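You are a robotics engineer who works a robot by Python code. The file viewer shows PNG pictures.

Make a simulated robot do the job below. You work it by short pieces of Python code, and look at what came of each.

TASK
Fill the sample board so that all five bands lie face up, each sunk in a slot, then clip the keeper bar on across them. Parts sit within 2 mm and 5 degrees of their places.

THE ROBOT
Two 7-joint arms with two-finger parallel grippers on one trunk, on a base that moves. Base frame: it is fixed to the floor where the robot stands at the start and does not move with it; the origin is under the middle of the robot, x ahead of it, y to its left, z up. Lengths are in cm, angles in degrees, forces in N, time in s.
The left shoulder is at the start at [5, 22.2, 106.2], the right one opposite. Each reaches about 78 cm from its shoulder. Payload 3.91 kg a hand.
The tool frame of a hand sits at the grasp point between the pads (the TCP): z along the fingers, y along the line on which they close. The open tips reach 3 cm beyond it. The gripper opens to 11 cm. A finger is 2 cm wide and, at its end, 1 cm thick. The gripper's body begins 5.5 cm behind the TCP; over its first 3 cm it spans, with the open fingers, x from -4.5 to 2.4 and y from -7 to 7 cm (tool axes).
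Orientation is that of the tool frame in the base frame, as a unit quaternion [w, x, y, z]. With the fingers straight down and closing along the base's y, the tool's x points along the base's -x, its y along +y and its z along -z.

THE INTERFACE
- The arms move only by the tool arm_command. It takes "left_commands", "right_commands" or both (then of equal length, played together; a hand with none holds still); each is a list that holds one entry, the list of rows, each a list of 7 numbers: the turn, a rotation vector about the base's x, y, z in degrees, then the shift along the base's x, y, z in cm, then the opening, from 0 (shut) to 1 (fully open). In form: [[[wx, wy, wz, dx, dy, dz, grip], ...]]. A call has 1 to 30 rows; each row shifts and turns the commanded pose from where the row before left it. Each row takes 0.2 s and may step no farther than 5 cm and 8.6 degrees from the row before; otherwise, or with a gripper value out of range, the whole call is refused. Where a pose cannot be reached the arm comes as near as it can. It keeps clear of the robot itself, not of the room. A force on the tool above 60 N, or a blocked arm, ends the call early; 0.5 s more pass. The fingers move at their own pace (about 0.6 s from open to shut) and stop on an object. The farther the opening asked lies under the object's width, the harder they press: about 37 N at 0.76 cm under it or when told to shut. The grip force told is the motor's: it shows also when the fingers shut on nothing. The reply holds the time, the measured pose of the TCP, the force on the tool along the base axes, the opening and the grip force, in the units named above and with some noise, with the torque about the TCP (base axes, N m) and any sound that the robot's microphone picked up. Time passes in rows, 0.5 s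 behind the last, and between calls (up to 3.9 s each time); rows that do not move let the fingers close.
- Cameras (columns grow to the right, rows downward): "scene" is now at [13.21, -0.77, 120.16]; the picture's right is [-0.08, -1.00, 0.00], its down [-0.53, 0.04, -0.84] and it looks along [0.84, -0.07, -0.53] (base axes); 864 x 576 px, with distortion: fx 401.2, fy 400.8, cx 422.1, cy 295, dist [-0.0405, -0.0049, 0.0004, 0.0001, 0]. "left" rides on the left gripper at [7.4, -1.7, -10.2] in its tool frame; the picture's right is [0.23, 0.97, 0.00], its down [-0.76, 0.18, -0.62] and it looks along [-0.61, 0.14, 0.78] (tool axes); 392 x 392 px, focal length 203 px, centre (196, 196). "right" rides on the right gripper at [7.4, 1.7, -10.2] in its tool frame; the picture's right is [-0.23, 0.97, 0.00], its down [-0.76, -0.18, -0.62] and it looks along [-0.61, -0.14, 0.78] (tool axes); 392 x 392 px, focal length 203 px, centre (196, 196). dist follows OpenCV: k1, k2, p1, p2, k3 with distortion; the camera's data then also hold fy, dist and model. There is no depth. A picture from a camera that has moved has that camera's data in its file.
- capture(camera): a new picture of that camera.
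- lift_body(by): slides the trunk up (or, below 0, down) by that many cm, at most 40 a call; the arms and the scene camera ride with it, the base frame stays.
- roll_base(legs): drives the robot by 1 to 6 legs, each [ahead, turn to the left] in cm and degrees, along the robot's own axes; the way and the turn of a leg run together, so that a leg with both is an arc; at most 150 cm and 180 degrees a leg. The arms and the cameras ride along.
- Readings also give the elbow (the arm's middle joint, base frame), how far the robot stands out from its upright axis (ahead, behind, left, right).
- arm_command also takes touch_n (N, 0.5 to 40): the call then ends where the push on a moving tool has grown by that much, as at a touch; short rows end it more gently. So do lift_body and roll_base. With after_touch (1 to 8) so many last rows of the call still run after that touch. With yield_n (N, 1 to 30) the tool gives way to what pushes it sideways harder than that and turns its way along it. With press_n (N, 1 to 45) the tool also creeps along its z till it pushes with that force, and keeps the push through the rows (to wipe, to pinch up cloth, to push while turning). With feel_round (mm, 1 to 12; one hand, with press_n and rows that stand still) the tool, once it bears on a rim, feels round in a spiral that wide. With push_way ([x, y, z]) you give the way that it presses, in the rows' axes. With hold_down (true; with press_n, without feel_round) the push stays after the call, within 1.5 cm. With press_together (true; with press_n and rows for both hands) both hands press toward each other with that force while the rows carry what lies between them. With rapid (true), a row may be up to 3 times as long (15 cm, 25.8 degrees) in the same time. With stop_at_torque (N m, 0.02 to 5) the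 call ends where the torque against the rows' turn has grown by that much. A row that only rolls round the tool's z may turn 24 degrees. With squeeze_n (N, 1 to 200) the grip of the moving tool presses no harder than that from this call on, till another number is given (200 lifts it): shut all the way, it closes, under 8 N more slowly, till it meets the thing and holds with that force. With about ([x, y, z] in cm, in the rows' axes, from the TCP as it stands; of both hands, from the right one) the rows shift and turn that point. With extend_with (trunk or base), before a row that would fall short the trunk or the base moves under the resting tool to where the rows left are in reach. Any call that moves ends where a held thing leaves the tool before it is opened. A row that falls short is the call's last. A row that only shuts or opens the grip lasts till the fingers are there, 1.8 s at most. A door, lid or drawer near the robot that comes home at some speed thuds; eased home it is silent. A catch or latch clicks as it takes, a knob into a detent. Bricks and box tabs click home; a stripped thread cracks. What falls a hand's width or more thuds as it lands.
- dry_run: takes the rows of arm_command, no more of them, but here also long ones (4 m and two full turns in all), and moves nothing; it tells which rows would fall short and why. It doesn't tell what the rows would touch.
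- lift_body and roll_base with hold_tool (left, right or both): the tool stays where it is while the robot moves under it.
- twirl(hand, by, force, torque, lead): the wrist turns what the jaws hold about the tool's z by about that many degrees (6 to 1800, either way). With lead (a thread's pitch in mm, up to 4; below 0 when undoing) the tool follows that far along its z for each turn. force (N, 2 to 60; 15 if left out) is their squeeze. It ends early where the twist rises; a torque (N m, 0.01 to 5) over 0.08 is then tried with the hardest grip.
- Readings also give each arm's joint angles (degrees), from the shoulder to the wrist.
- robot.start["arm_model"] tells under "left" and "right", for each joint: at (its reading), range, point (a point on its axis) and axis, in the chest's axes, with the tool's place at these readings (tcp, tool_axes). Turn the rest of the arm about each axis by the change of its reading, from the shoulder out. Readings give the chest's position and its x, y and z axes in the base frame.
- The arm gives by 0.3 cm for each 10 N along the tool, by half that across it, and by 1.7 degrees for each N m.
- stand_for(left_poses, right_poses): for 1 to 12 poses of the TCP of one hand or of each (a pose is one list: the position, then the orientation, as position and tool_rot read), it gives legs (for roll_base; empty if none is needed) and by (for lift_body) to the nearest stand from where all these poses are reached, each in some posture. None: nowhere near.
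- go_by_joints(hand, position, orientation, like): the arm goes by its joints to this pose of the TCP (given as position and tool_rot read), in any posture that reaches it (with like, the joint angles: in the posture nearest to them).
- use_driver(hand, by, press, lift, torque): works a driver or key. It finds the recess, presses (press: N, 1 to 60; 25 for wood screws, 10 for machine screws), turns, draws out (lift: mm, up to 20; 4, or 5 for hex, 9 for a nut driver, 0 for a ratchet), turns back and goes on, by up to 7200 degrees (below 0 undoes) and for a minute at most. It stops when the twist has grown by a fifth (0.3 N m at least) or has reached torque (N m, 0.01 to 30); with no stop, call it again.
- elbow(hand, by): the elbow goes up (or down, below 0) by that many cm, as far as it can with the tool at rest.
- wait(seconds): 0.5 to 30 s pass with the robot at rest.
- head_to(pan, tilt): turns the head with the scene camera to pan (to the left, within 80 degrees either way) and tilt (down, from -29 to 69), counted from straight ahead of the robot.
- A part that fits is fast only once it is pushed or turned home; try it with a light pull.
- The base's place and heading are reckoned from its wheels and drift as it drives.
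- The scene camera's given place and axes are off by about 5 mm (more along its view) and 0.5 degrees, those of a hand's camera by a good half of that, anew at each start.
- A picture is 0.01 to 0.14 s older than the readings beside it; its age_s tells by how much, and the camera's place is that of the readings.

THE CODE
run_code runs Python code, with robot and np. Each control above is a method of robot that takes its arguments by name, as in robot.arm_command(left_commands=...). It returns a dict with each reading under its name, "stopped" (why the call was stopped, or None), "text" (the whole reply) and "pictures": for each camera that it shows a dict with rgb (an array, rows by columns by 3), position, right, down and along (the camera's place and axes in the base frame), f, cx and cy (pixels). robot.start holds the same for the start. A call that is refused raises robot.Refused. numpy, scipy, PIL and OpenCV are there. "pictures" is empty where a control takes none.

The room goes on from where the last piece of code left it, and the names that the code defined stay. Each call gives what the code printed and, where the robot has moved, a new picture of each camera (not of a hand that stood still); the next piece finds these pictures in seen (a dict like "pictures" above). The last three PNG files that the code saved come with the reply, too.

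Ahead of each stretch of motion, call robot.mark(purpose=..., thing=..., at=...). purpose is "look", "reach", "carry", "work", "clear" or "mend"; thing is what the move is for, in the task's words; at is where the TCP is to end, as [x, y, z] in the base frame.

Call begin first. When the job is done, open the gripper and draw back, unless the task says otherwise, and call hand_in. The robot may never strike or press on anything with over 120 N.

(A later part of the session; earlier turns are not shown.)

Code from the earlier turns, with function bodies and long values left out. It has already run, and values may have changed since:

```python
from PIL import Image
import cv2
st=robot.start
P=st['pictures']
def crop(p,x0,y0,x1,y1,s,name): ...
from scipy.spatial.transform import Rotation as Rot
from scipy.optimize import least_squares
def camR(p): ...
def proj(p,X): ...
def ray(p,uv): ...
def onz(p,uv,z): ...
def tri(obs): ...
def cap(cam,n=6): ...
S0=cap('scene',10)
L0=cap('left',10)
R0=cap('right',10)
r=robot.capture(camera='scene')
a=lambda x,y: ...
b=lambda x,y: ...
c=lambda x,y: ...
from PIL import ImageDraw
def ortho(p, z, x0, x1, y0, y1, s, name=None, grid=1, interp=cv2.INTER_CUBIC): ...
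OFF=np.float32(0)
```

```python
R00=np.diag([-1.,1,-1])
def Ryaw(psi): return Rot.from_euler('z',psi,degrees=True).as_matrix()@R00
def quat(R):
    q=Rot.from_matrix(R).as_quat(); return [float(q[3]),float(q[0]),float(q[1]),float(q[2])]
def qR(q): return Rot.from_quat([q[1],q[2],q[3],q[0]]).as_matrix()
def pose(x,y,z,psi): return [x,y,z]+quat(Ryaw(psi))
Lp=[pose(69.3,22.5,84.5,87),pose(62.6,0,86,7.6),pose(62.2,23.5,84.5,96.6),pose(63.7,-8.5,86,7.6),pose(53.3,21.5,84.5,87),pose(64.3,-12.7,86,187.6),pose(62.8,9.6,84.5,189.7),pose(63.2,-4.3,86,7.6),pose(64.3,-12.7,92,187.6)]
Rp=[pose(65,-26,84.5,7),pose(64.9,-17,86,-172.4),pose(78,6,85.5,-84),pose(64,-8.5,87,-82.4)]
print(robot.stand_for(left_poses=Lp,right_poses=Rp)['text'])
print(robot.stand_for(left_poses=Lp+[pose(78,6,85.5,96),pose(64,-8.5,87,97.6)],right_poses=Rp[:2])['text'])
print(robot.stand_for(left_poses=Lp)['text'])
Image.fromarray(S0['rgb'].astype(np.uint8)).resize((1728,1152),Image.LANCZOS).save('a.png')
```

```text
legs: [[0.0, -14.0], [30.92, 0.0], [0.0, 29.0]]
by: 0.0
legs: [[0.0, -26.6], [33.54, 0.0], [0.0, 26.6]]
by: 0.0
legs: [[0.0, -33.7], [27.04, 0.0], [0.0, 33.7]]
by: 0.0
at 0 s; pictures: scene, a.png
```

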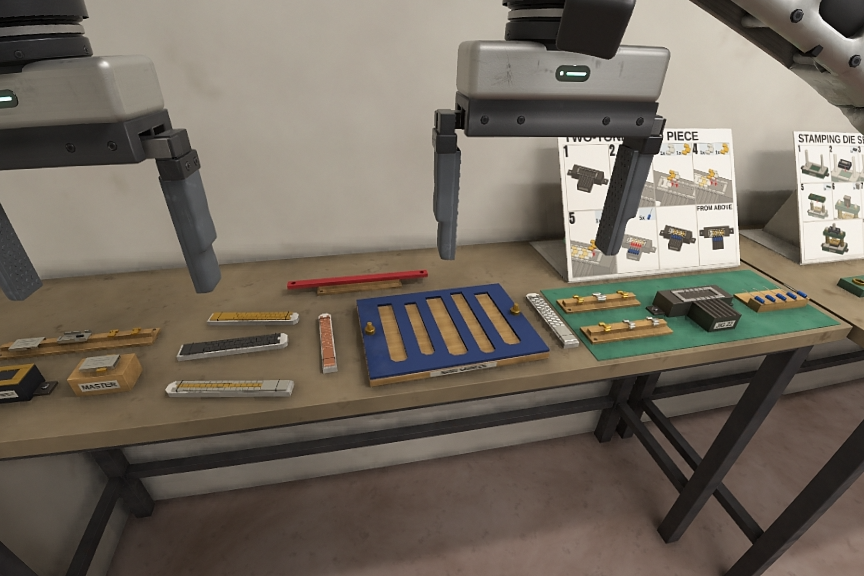

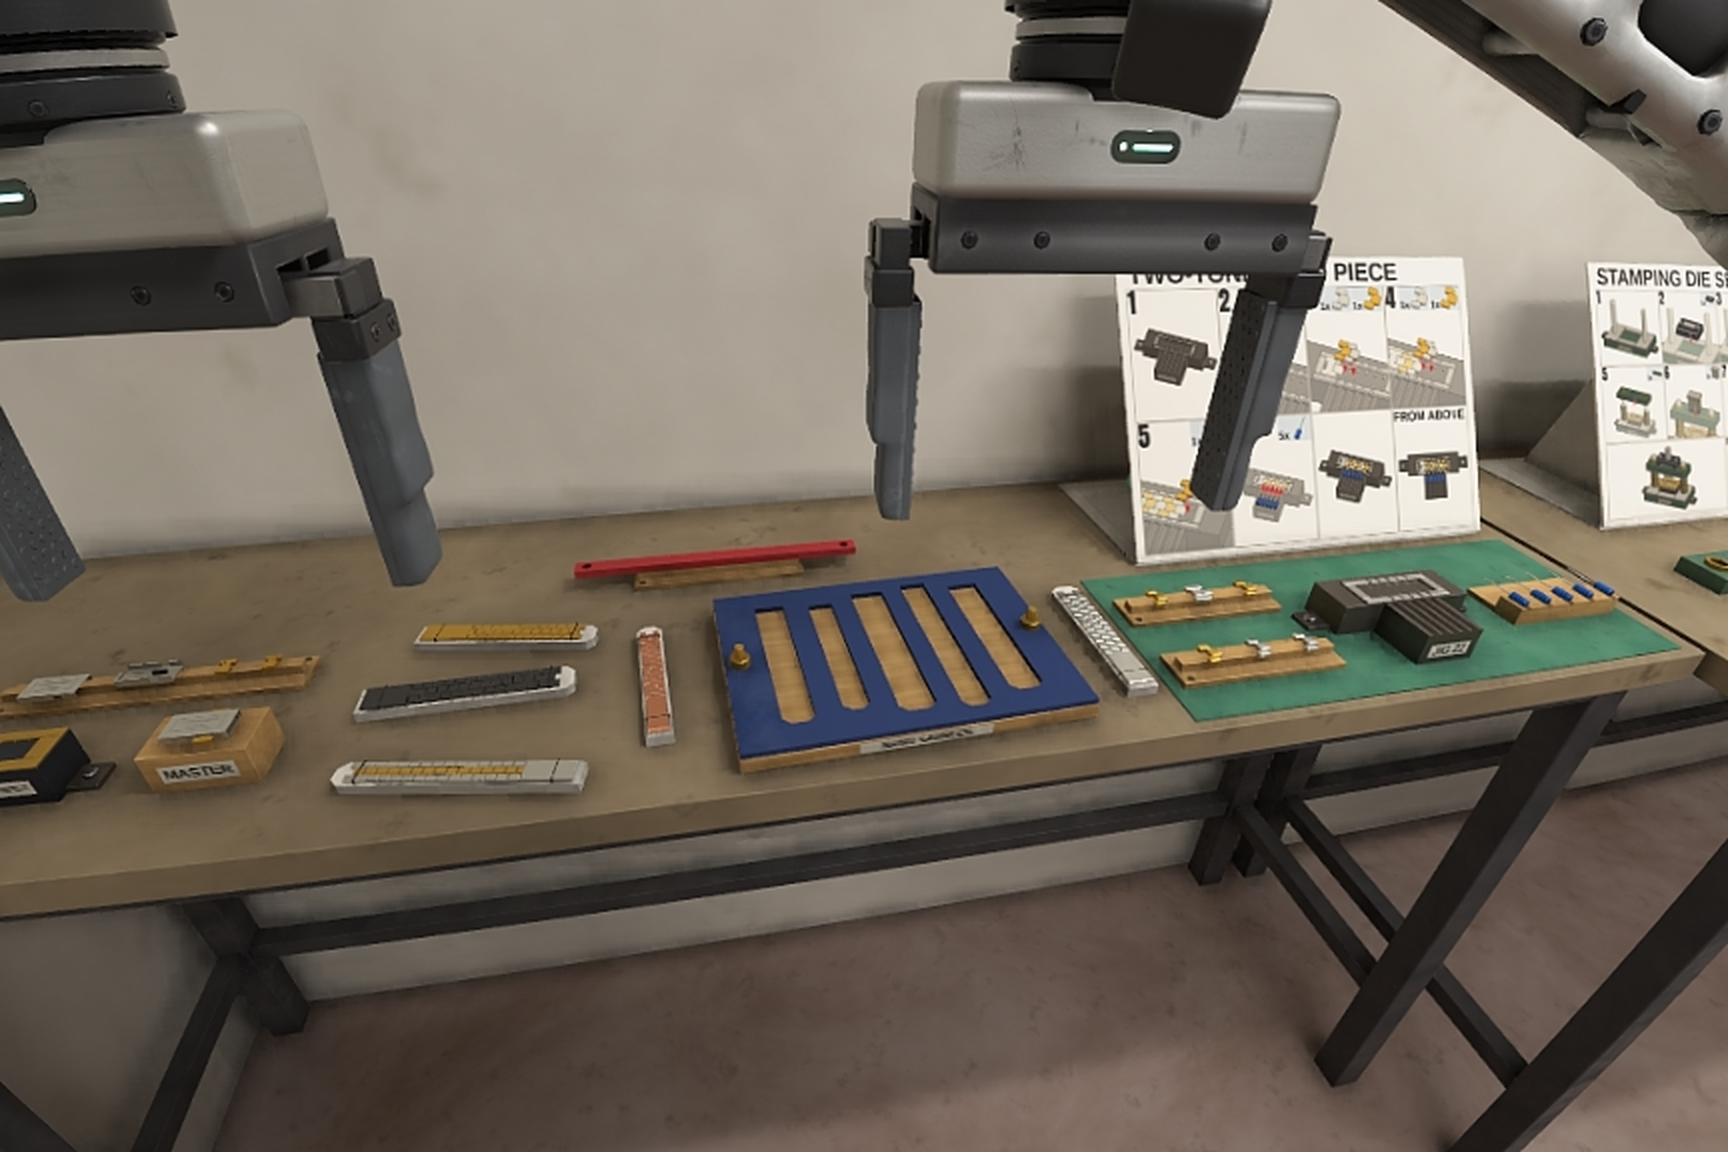

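```python
AM=st['arm_model']
def fk(hand,q):
    m=AM[hand];R=np.eye(3);t=np.zeros(3);pts=[]
    for i in range(7):
        ax=np.array(m['axis'][i]);p=np.array(m['point'][i])
        pts.append(R@p+t)
        Ri=Rot.from_rotvec(ax/np.linalg.norm(ax)*np.radians(q[i]-m['at'][i])).as_matrix()
        t=R@(p-Ri@p)+t;R=R@Ri
    return R@np.array(m['tcp'])+t,R@np.array(m['tool_axes']).T,np.array(pts)
def ik(hand,p,R,q0=None):
    m=AM[hand];rg=np.array(m['range']);mid=rg.mean(1);hw=(rg[:,1]-rg[:,0])/2
    best=None
    for j7 in ([-120,0,120] if q0 is None else [q0[6]]):
        q=np.array([70,30,-60,70,-50,90,j7.__float__()]) if q0 is None else np.clip(q0,rg[:,0]+.1,rg[:,1]-.1)
        def f(q):
            a,B,_=fk(hand,q)
            return np.r_[(a-p),Rot.from_matrix(B@R.T).as_rotvec()*57,0.3*((q-mid)/hw)**5]
        s=least_squares(f,q,bounds=(rg[:,0],rg[:,1]),max_nfev=60)
        if best is None or s.cost<best.cost:best=s
    return best.x,np.linalg.norm(best.fun[:6])
for base in [(27,-3,0),(29,-5,0),(28,-3,-12)]:
    Rb=Rot.from_euler('z',base[2],degrees=True).as_matrix();print(base)
    for h,PP in (('left',Lp+[pose(78,6,85.5,96),pose(64,-8.5,87,97.6)]),('right',Rp+[pose(65,-26,84.5,-173),pose(64.9,-17,86,7.6)])):
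        for p in PP:
            q,e=ik(h,Rb.T@(np.array(p[:3])-[base[0],base[1],106.1]),Rb.T@qR(p[3:]))
            print(h,p[:3],np.round(q),round(e,2))
print(onz(S0,[[665,543],[605,442],[140,517]],0), onz(S0,[[0,441],[432,386],[850,326],[300,258]],81))
```

```text
(27, -3, 0)
left [69.3, 22.5, 84.5] [  94.   58. -100.  108.  -90.   83.  -42.] 0.0
left [62.6, 0, 86] [ 100.   21. -102.  112.  -85.   78.  -83.] 0.0
left [62.2, 23.5, 84.5] [ 93.  69. -98. 125. -93.  84. -27.] 0.0
left [63.7, -8.5, 86] [  99.    5. -101.   96.  -82.   79.  -83.] 0.0
left [53.3, 21.5, 84.5] [ 88.  76. -95. 144. -96.  86. -24.] 0.32
left [64.3, -12.7, 86] [ 97.  -3. -99.  86. -82.  81.  96.] 0.0
left [62.8, 9.6, 84.5] [  96.   41. -102.  121.  -90.   81.   89.] 0.0
left [63.2, -4.3, 86] [ 100.   13. -102.  104.  -83.   78.  -83.] 0.0
left [64.3, -12.7, 92] [107.  -3. -99.  86. -72.  81.  93.] 0.0
left [78, 6, 85.5] [  96.   22. -102.   78.  -83.   82.  -28.] 0.0
left [64, -8.5, 87] [ 101.    5. -101.   96.  -80.   79.    6.] 0.0
right [65, -26, 84.5] [  94.   59. -100.  119.  -91.   83. -127.] 0.0
right [64.9, -17, 86] [  99.   42. -102.  117.  -87.   81.   66.] 0.0
right [78, 6, 85.5] [ 91. -12. -96.  45. -85.  86. -39.] 0.01
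right [64, -8.5, 87] [ 101.   26. -103.  112.  -83.   79.  -13.] 0.0
right [65, -26, 84.5] [  94.   59. -100.  119.  -91.   83.   53.] 0.0
right [64.9, -17, 86] [  99.   42. -102.  117.  -87.   81. -114.] 0.0
(29, -5, 0)
left [69.3, 22.5, 84.5] [ 93.  63. -99. 113. -91.  84. -44.] 0.0
left [62.6, 0, 86] [ 100.   26. -103.  118.  -86.   79.  -81.] 0.0
left [62.2, 23.5, 84.5] [ 90.  75. -96. 129. -94.  85. -30.] 0.0
left [63.7, -8.5, 86] [ 100.    9. -102.  104.  -83.   78.  -79.] 0.0
left [53.3, 21.5, 84.5] [ 66.  82. -73. 144. -97.  89. -31.] 1.88
left [64.3, -12.7, 86] [  99.    1. -100.   95.  -82.   79.  100.] 0.0
left [62.8, 9.6, 84.5] [  96.   46. -102.  127.  -91.   81.   90.] 0.0
left [63.2, -4.3, 86] [ 100.   17. -102.  111.  -84.   78.  -79.] 0.0
left [64.3, -12.7, 92] [ 109.    1. -100.   94.  -71.   80.   97.] 0.0
left [78, 6, 85.5] [  96.   27. -102.   86.  -84.   81.  -26.] 0.0
left [64, -8.5, 87] [ 102.    9. -102.  103.  -81.   78.   10.] 0.0
right [65, -26, 84.5] [  95.   58. -101.  124.  -92.   83. -121.] 0.0
right [64.9, -17, 86] [  99.   40. -103.  120.  -87.   81.   72.] 0.0
right [78, 6, 85.5] [ 91. -14. -96.  48. -85.  86. -35.] 0.01
right [64, -8.5, 87] [ 102.   22. -102.  114.  -83.   78.   -8.] 0.0
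right [65, -26, 84.5] [  95.   58. -101.  124.  -92.   83.   59.] 0.0
right [64.9, -17, 86] [  99.   40. -103.  120.  -87.   81. -108.] 0.0
(28, -3, -12)
left [69.3, 22.5, 84.5] [ 88.  80. -93. 121. -93.  86. -39.] 0.0
left [62.6, 0, 86] [ 100.   37. -103.  125.  -87.   80.  -73.] 0.0
left [62.2, 23.5, 84.5] [ -1.  99. -10. 136. -91.  76. -26.] 0.01
left [63.7, -8.5, 86] [ 100.   19. -102.  110.  -84.   78.  -72.] 0.0
left [53.3, 21.5, 84.5] [ 17. 100. -31. 144. -93.  75. -31.] 5.19
left [64.3, -12.7, 86] [ 100.   11. -102.  100.  -82.   78.  107.] 0.0
left [62.8, 9.6, 84.5] [  95.   59. -101.  134.  -93.   83.   97.] 0.0
left [63.2, -4.3, 86] [ 100.   28. -103.  117.  -86.   79.  -72.] 0.0
left [64.3, -12.7, 92] [ 110.   11. -102.  100.  -72.   79.  104.] 0.0
left [78, 6, 85.5] [  96.   42. -102.   96.  -86.   82.  -19.] 0.0
left [64, -8.5, 87] [ 102.   19. -102.  109.  -82.   79.   17.] 0.0
right [65, -26, 84.5] [  95.   41. -102.  110.  -89.   81. -131.] 0.0
right [64.9, -17, 86] [  99.   26. -103.  108.  -85.   79.   61.] 0.0
right [78, 6, 85.5] [ 88. -23. -90.  42. -92.  88. -43.] 2.92
right [64, -8.5, 87] [ 101.   11. -102.  103.  -81.   78.  -20.] 0.0
right [65, -26, 84.5] [  96.   41. -102.  110.  -89.   81.   49.] 0.0
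right [64.9, -17, 86] [  99.   26. -102.  108.  -85.   80. -119.] 0.0
[[ 6.31919137e+01 -7.52736712e+01  0.00000000e+00]
 [ 9.88066529e+01 -7.36774544e+01 -1.42108547e-14]
 [ 8.34122269e+01  7.96662341e+01  0.00000000e+00]] [[ 46.23199097  47.75380363  81.        ]
 [ 51.92269541  -5.37104845  81.        ]
 [ 58.80314114 -78.47403393  81.        ]
 [ 91.89593823  18.91488323  81.        ]]
at 0 s; pictures: none, as the robot has not moved
```

```python
robot.mark(purpose="reach",thing="bands and sample board",at=[60.5,17.3,110])
r=robot.roll_base(legs=[[24,0]]);print(r['text'])
r=robot.head_to(pan=0,tilt=54);print(r['text'])
last=r
S1=cap('scene',8);L1=cap('left',8);R1=cap('right',8)
print({a:b for a,b in S1.items() if a!='rgb'})
```

```text
time: 2.0
left_position: [60.97, 17.02, 109.89]
left_tool_rot: [-0.001, 0.002, 1.0, 0.0]
left_wrist_force: [0.7, 0.3, 0.6]
left_ft_torque: [0.03, 0.01, -0.03]
left_opening: 11.01
left_grasp_force: 0.0
left_joint angles: [113.2, 42.5, -73.7, 104.3, -63.2, 115.2, -109.6]
left_elbow: [51.02, 41.01, 116.03]
right_position: [63.24, -10.9, 110.36]
right_tool_rot: [0.0, 0.003, 1.0, 0.0]
right_wrist_force: [0.1, 0.8, -0.7]
right_ft_torque: [0.01, 0.01, -0.01]
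right_opening: 11.0
right_grasp_force: 0.1
right_joint angles: [111.1, 28.8, -72.1, 94.5, -67.2, 115.2, -106.1]
right_elbow: [53.98, -35.03, 116.45]
trunk travel left (down, up): [-30.4, 17.8]
robot x, y, heading: [24.43, -0.01, -0.5]
stands out: [43.4, 29.3, 47.7, 41.7]
chest position: [24.2, -0.04, 106.24]
chest axes: [[1.0, -0.0049, -0.0002], [0.0049, 1.0, 0.0], [0.0002, 0.0, 1.0]]
head pan, tilt: [-4.8, 32.3]
time: 3.3
left_position: [61.01, 17.04, 109.9]
left_tool_rot: [-0.001, 0.002, 1.0, 0.0]
left_wrist_force: [-0.2, -0.3, 0.9]
left_ft_torque: [0.01, 0.03, -0.01]
left_opening: 11.01
left_grasp_force: 0.1
left_joint angles: [113.2, 42.5, -73.7, 104.3, -63.2, 115.2, -109.6]
left_elbow: [51.02, 41.01, 116.03]
right_position: [63.29, -10.92, 110.37]
right_tool_rot: [0.0, 0.003, 1.0, 0.0]
right_wrist_force: [-0.5, 0.2, 0.4]
right_ft_torque: [-0.01, 0.02, -0.01]
right_opening: 11.0
right_grasp_force: 0.1
right_joint angles: [111.1, 28.8, -72.1, 94.4, -67.2, 115.2, -106.1]
right_elbow: [53.98, -35.03, 116.45]
trunk travel left (down, up): [-30.4, 17.8]
robot x, y, heading: [24.25, -0.08, -0.3]
stands out: [43.4, 29.3, 47.7, 41.7]
chest position: [24.25, -0.04, 106.24]
chest axes: [[1.0, -0.0049, 0.0], [0.0049, 1.0, 0.0], [0.0, 0.0, 1.0]]
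head pan, tilt: [-0.1, 54.1]
{'position': array([ 35.83,  -0.15, 116.94]), 'right': array([-0.0058, -1.    ,  0.    ]), 'down': array([-0.81  ,  0.0047, -0.5865]), 'along': array([ 0.5865, -0.0034, -0.81  ]), 'f': 401.2, 'cx': 422.1, 'cy': 295.0, 'fy': 400.8, 'dist': array([-0.0405, -0.0049,  0.0004,  0.0001,  0.    ]), 'model': 'radial', 'age_s': 0.037}
at 3 s; pictures: scene, right, left
```

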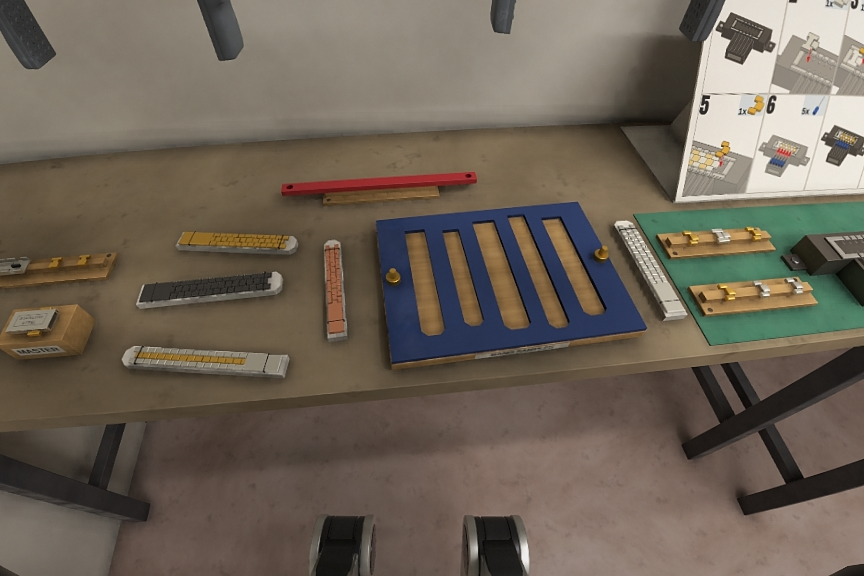

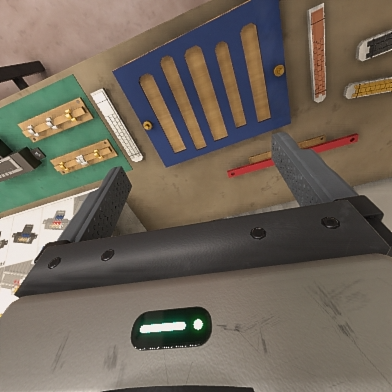

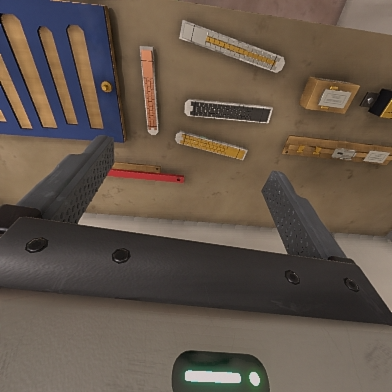

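```python
crop(S1,110,165,370,390,6,'a.png')
crop(S1,365,160,700,380,5,'b.png')
crop(S1,270,155,490,220,7,'c.png')
```

```text
at 3 s; pictures: a.png, b.png, c.png
```

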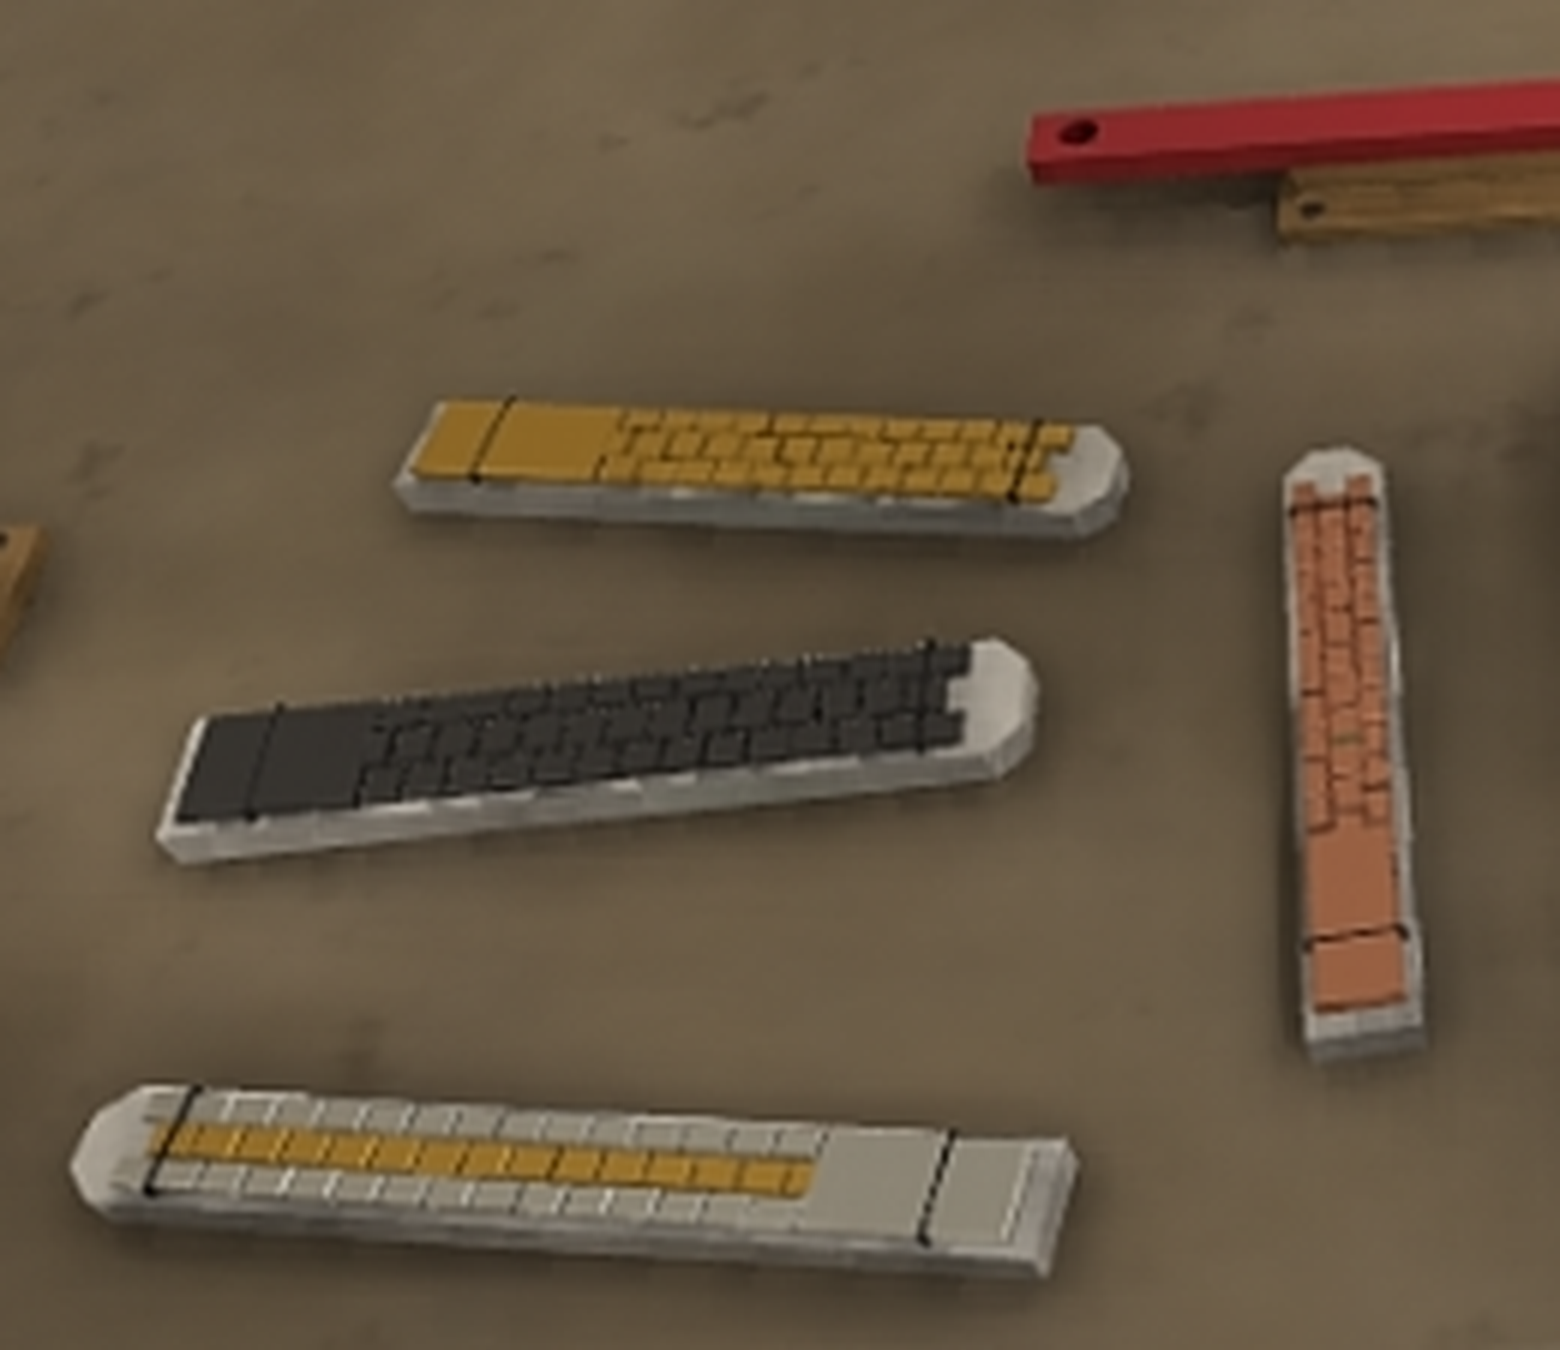

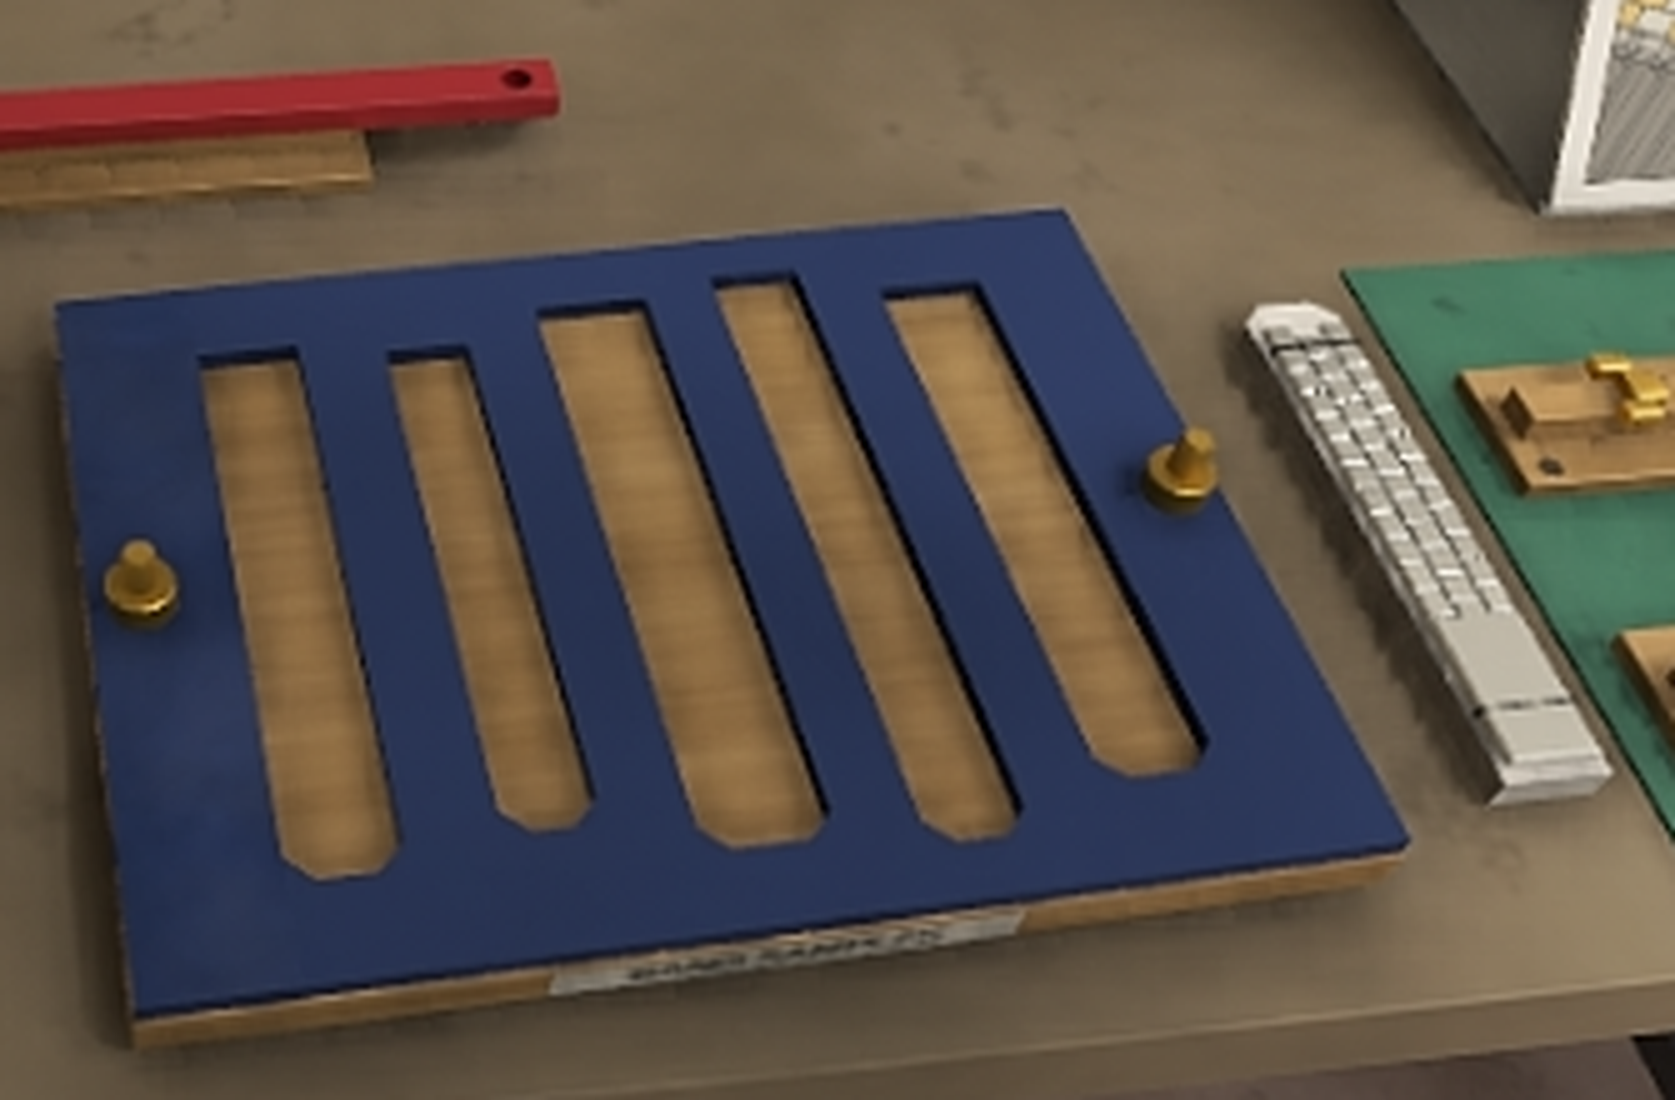

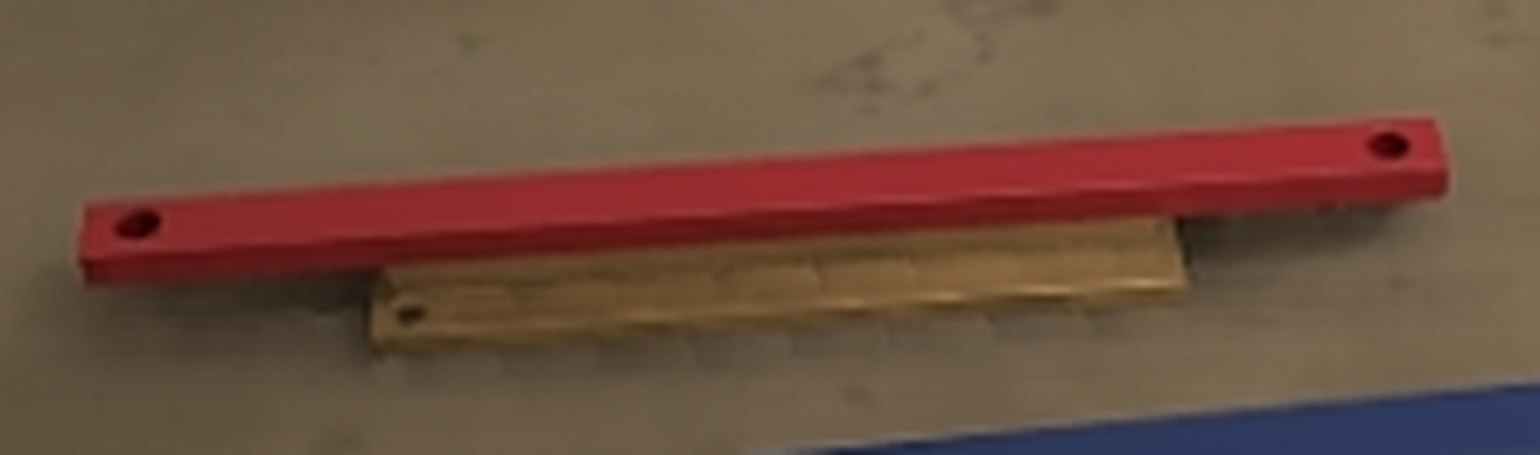

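```python
ortho(S1,82.6,48,84,-30,34,26,'a.png',2)
ortho(L1,82.6,48,84,-30,34,26,'b.png',2)
ortho(R1,82.6,48,84,-30,34,26,'c.png',2)
```

```text
at 3 s; pictures: a.png, b.png, c.png
```

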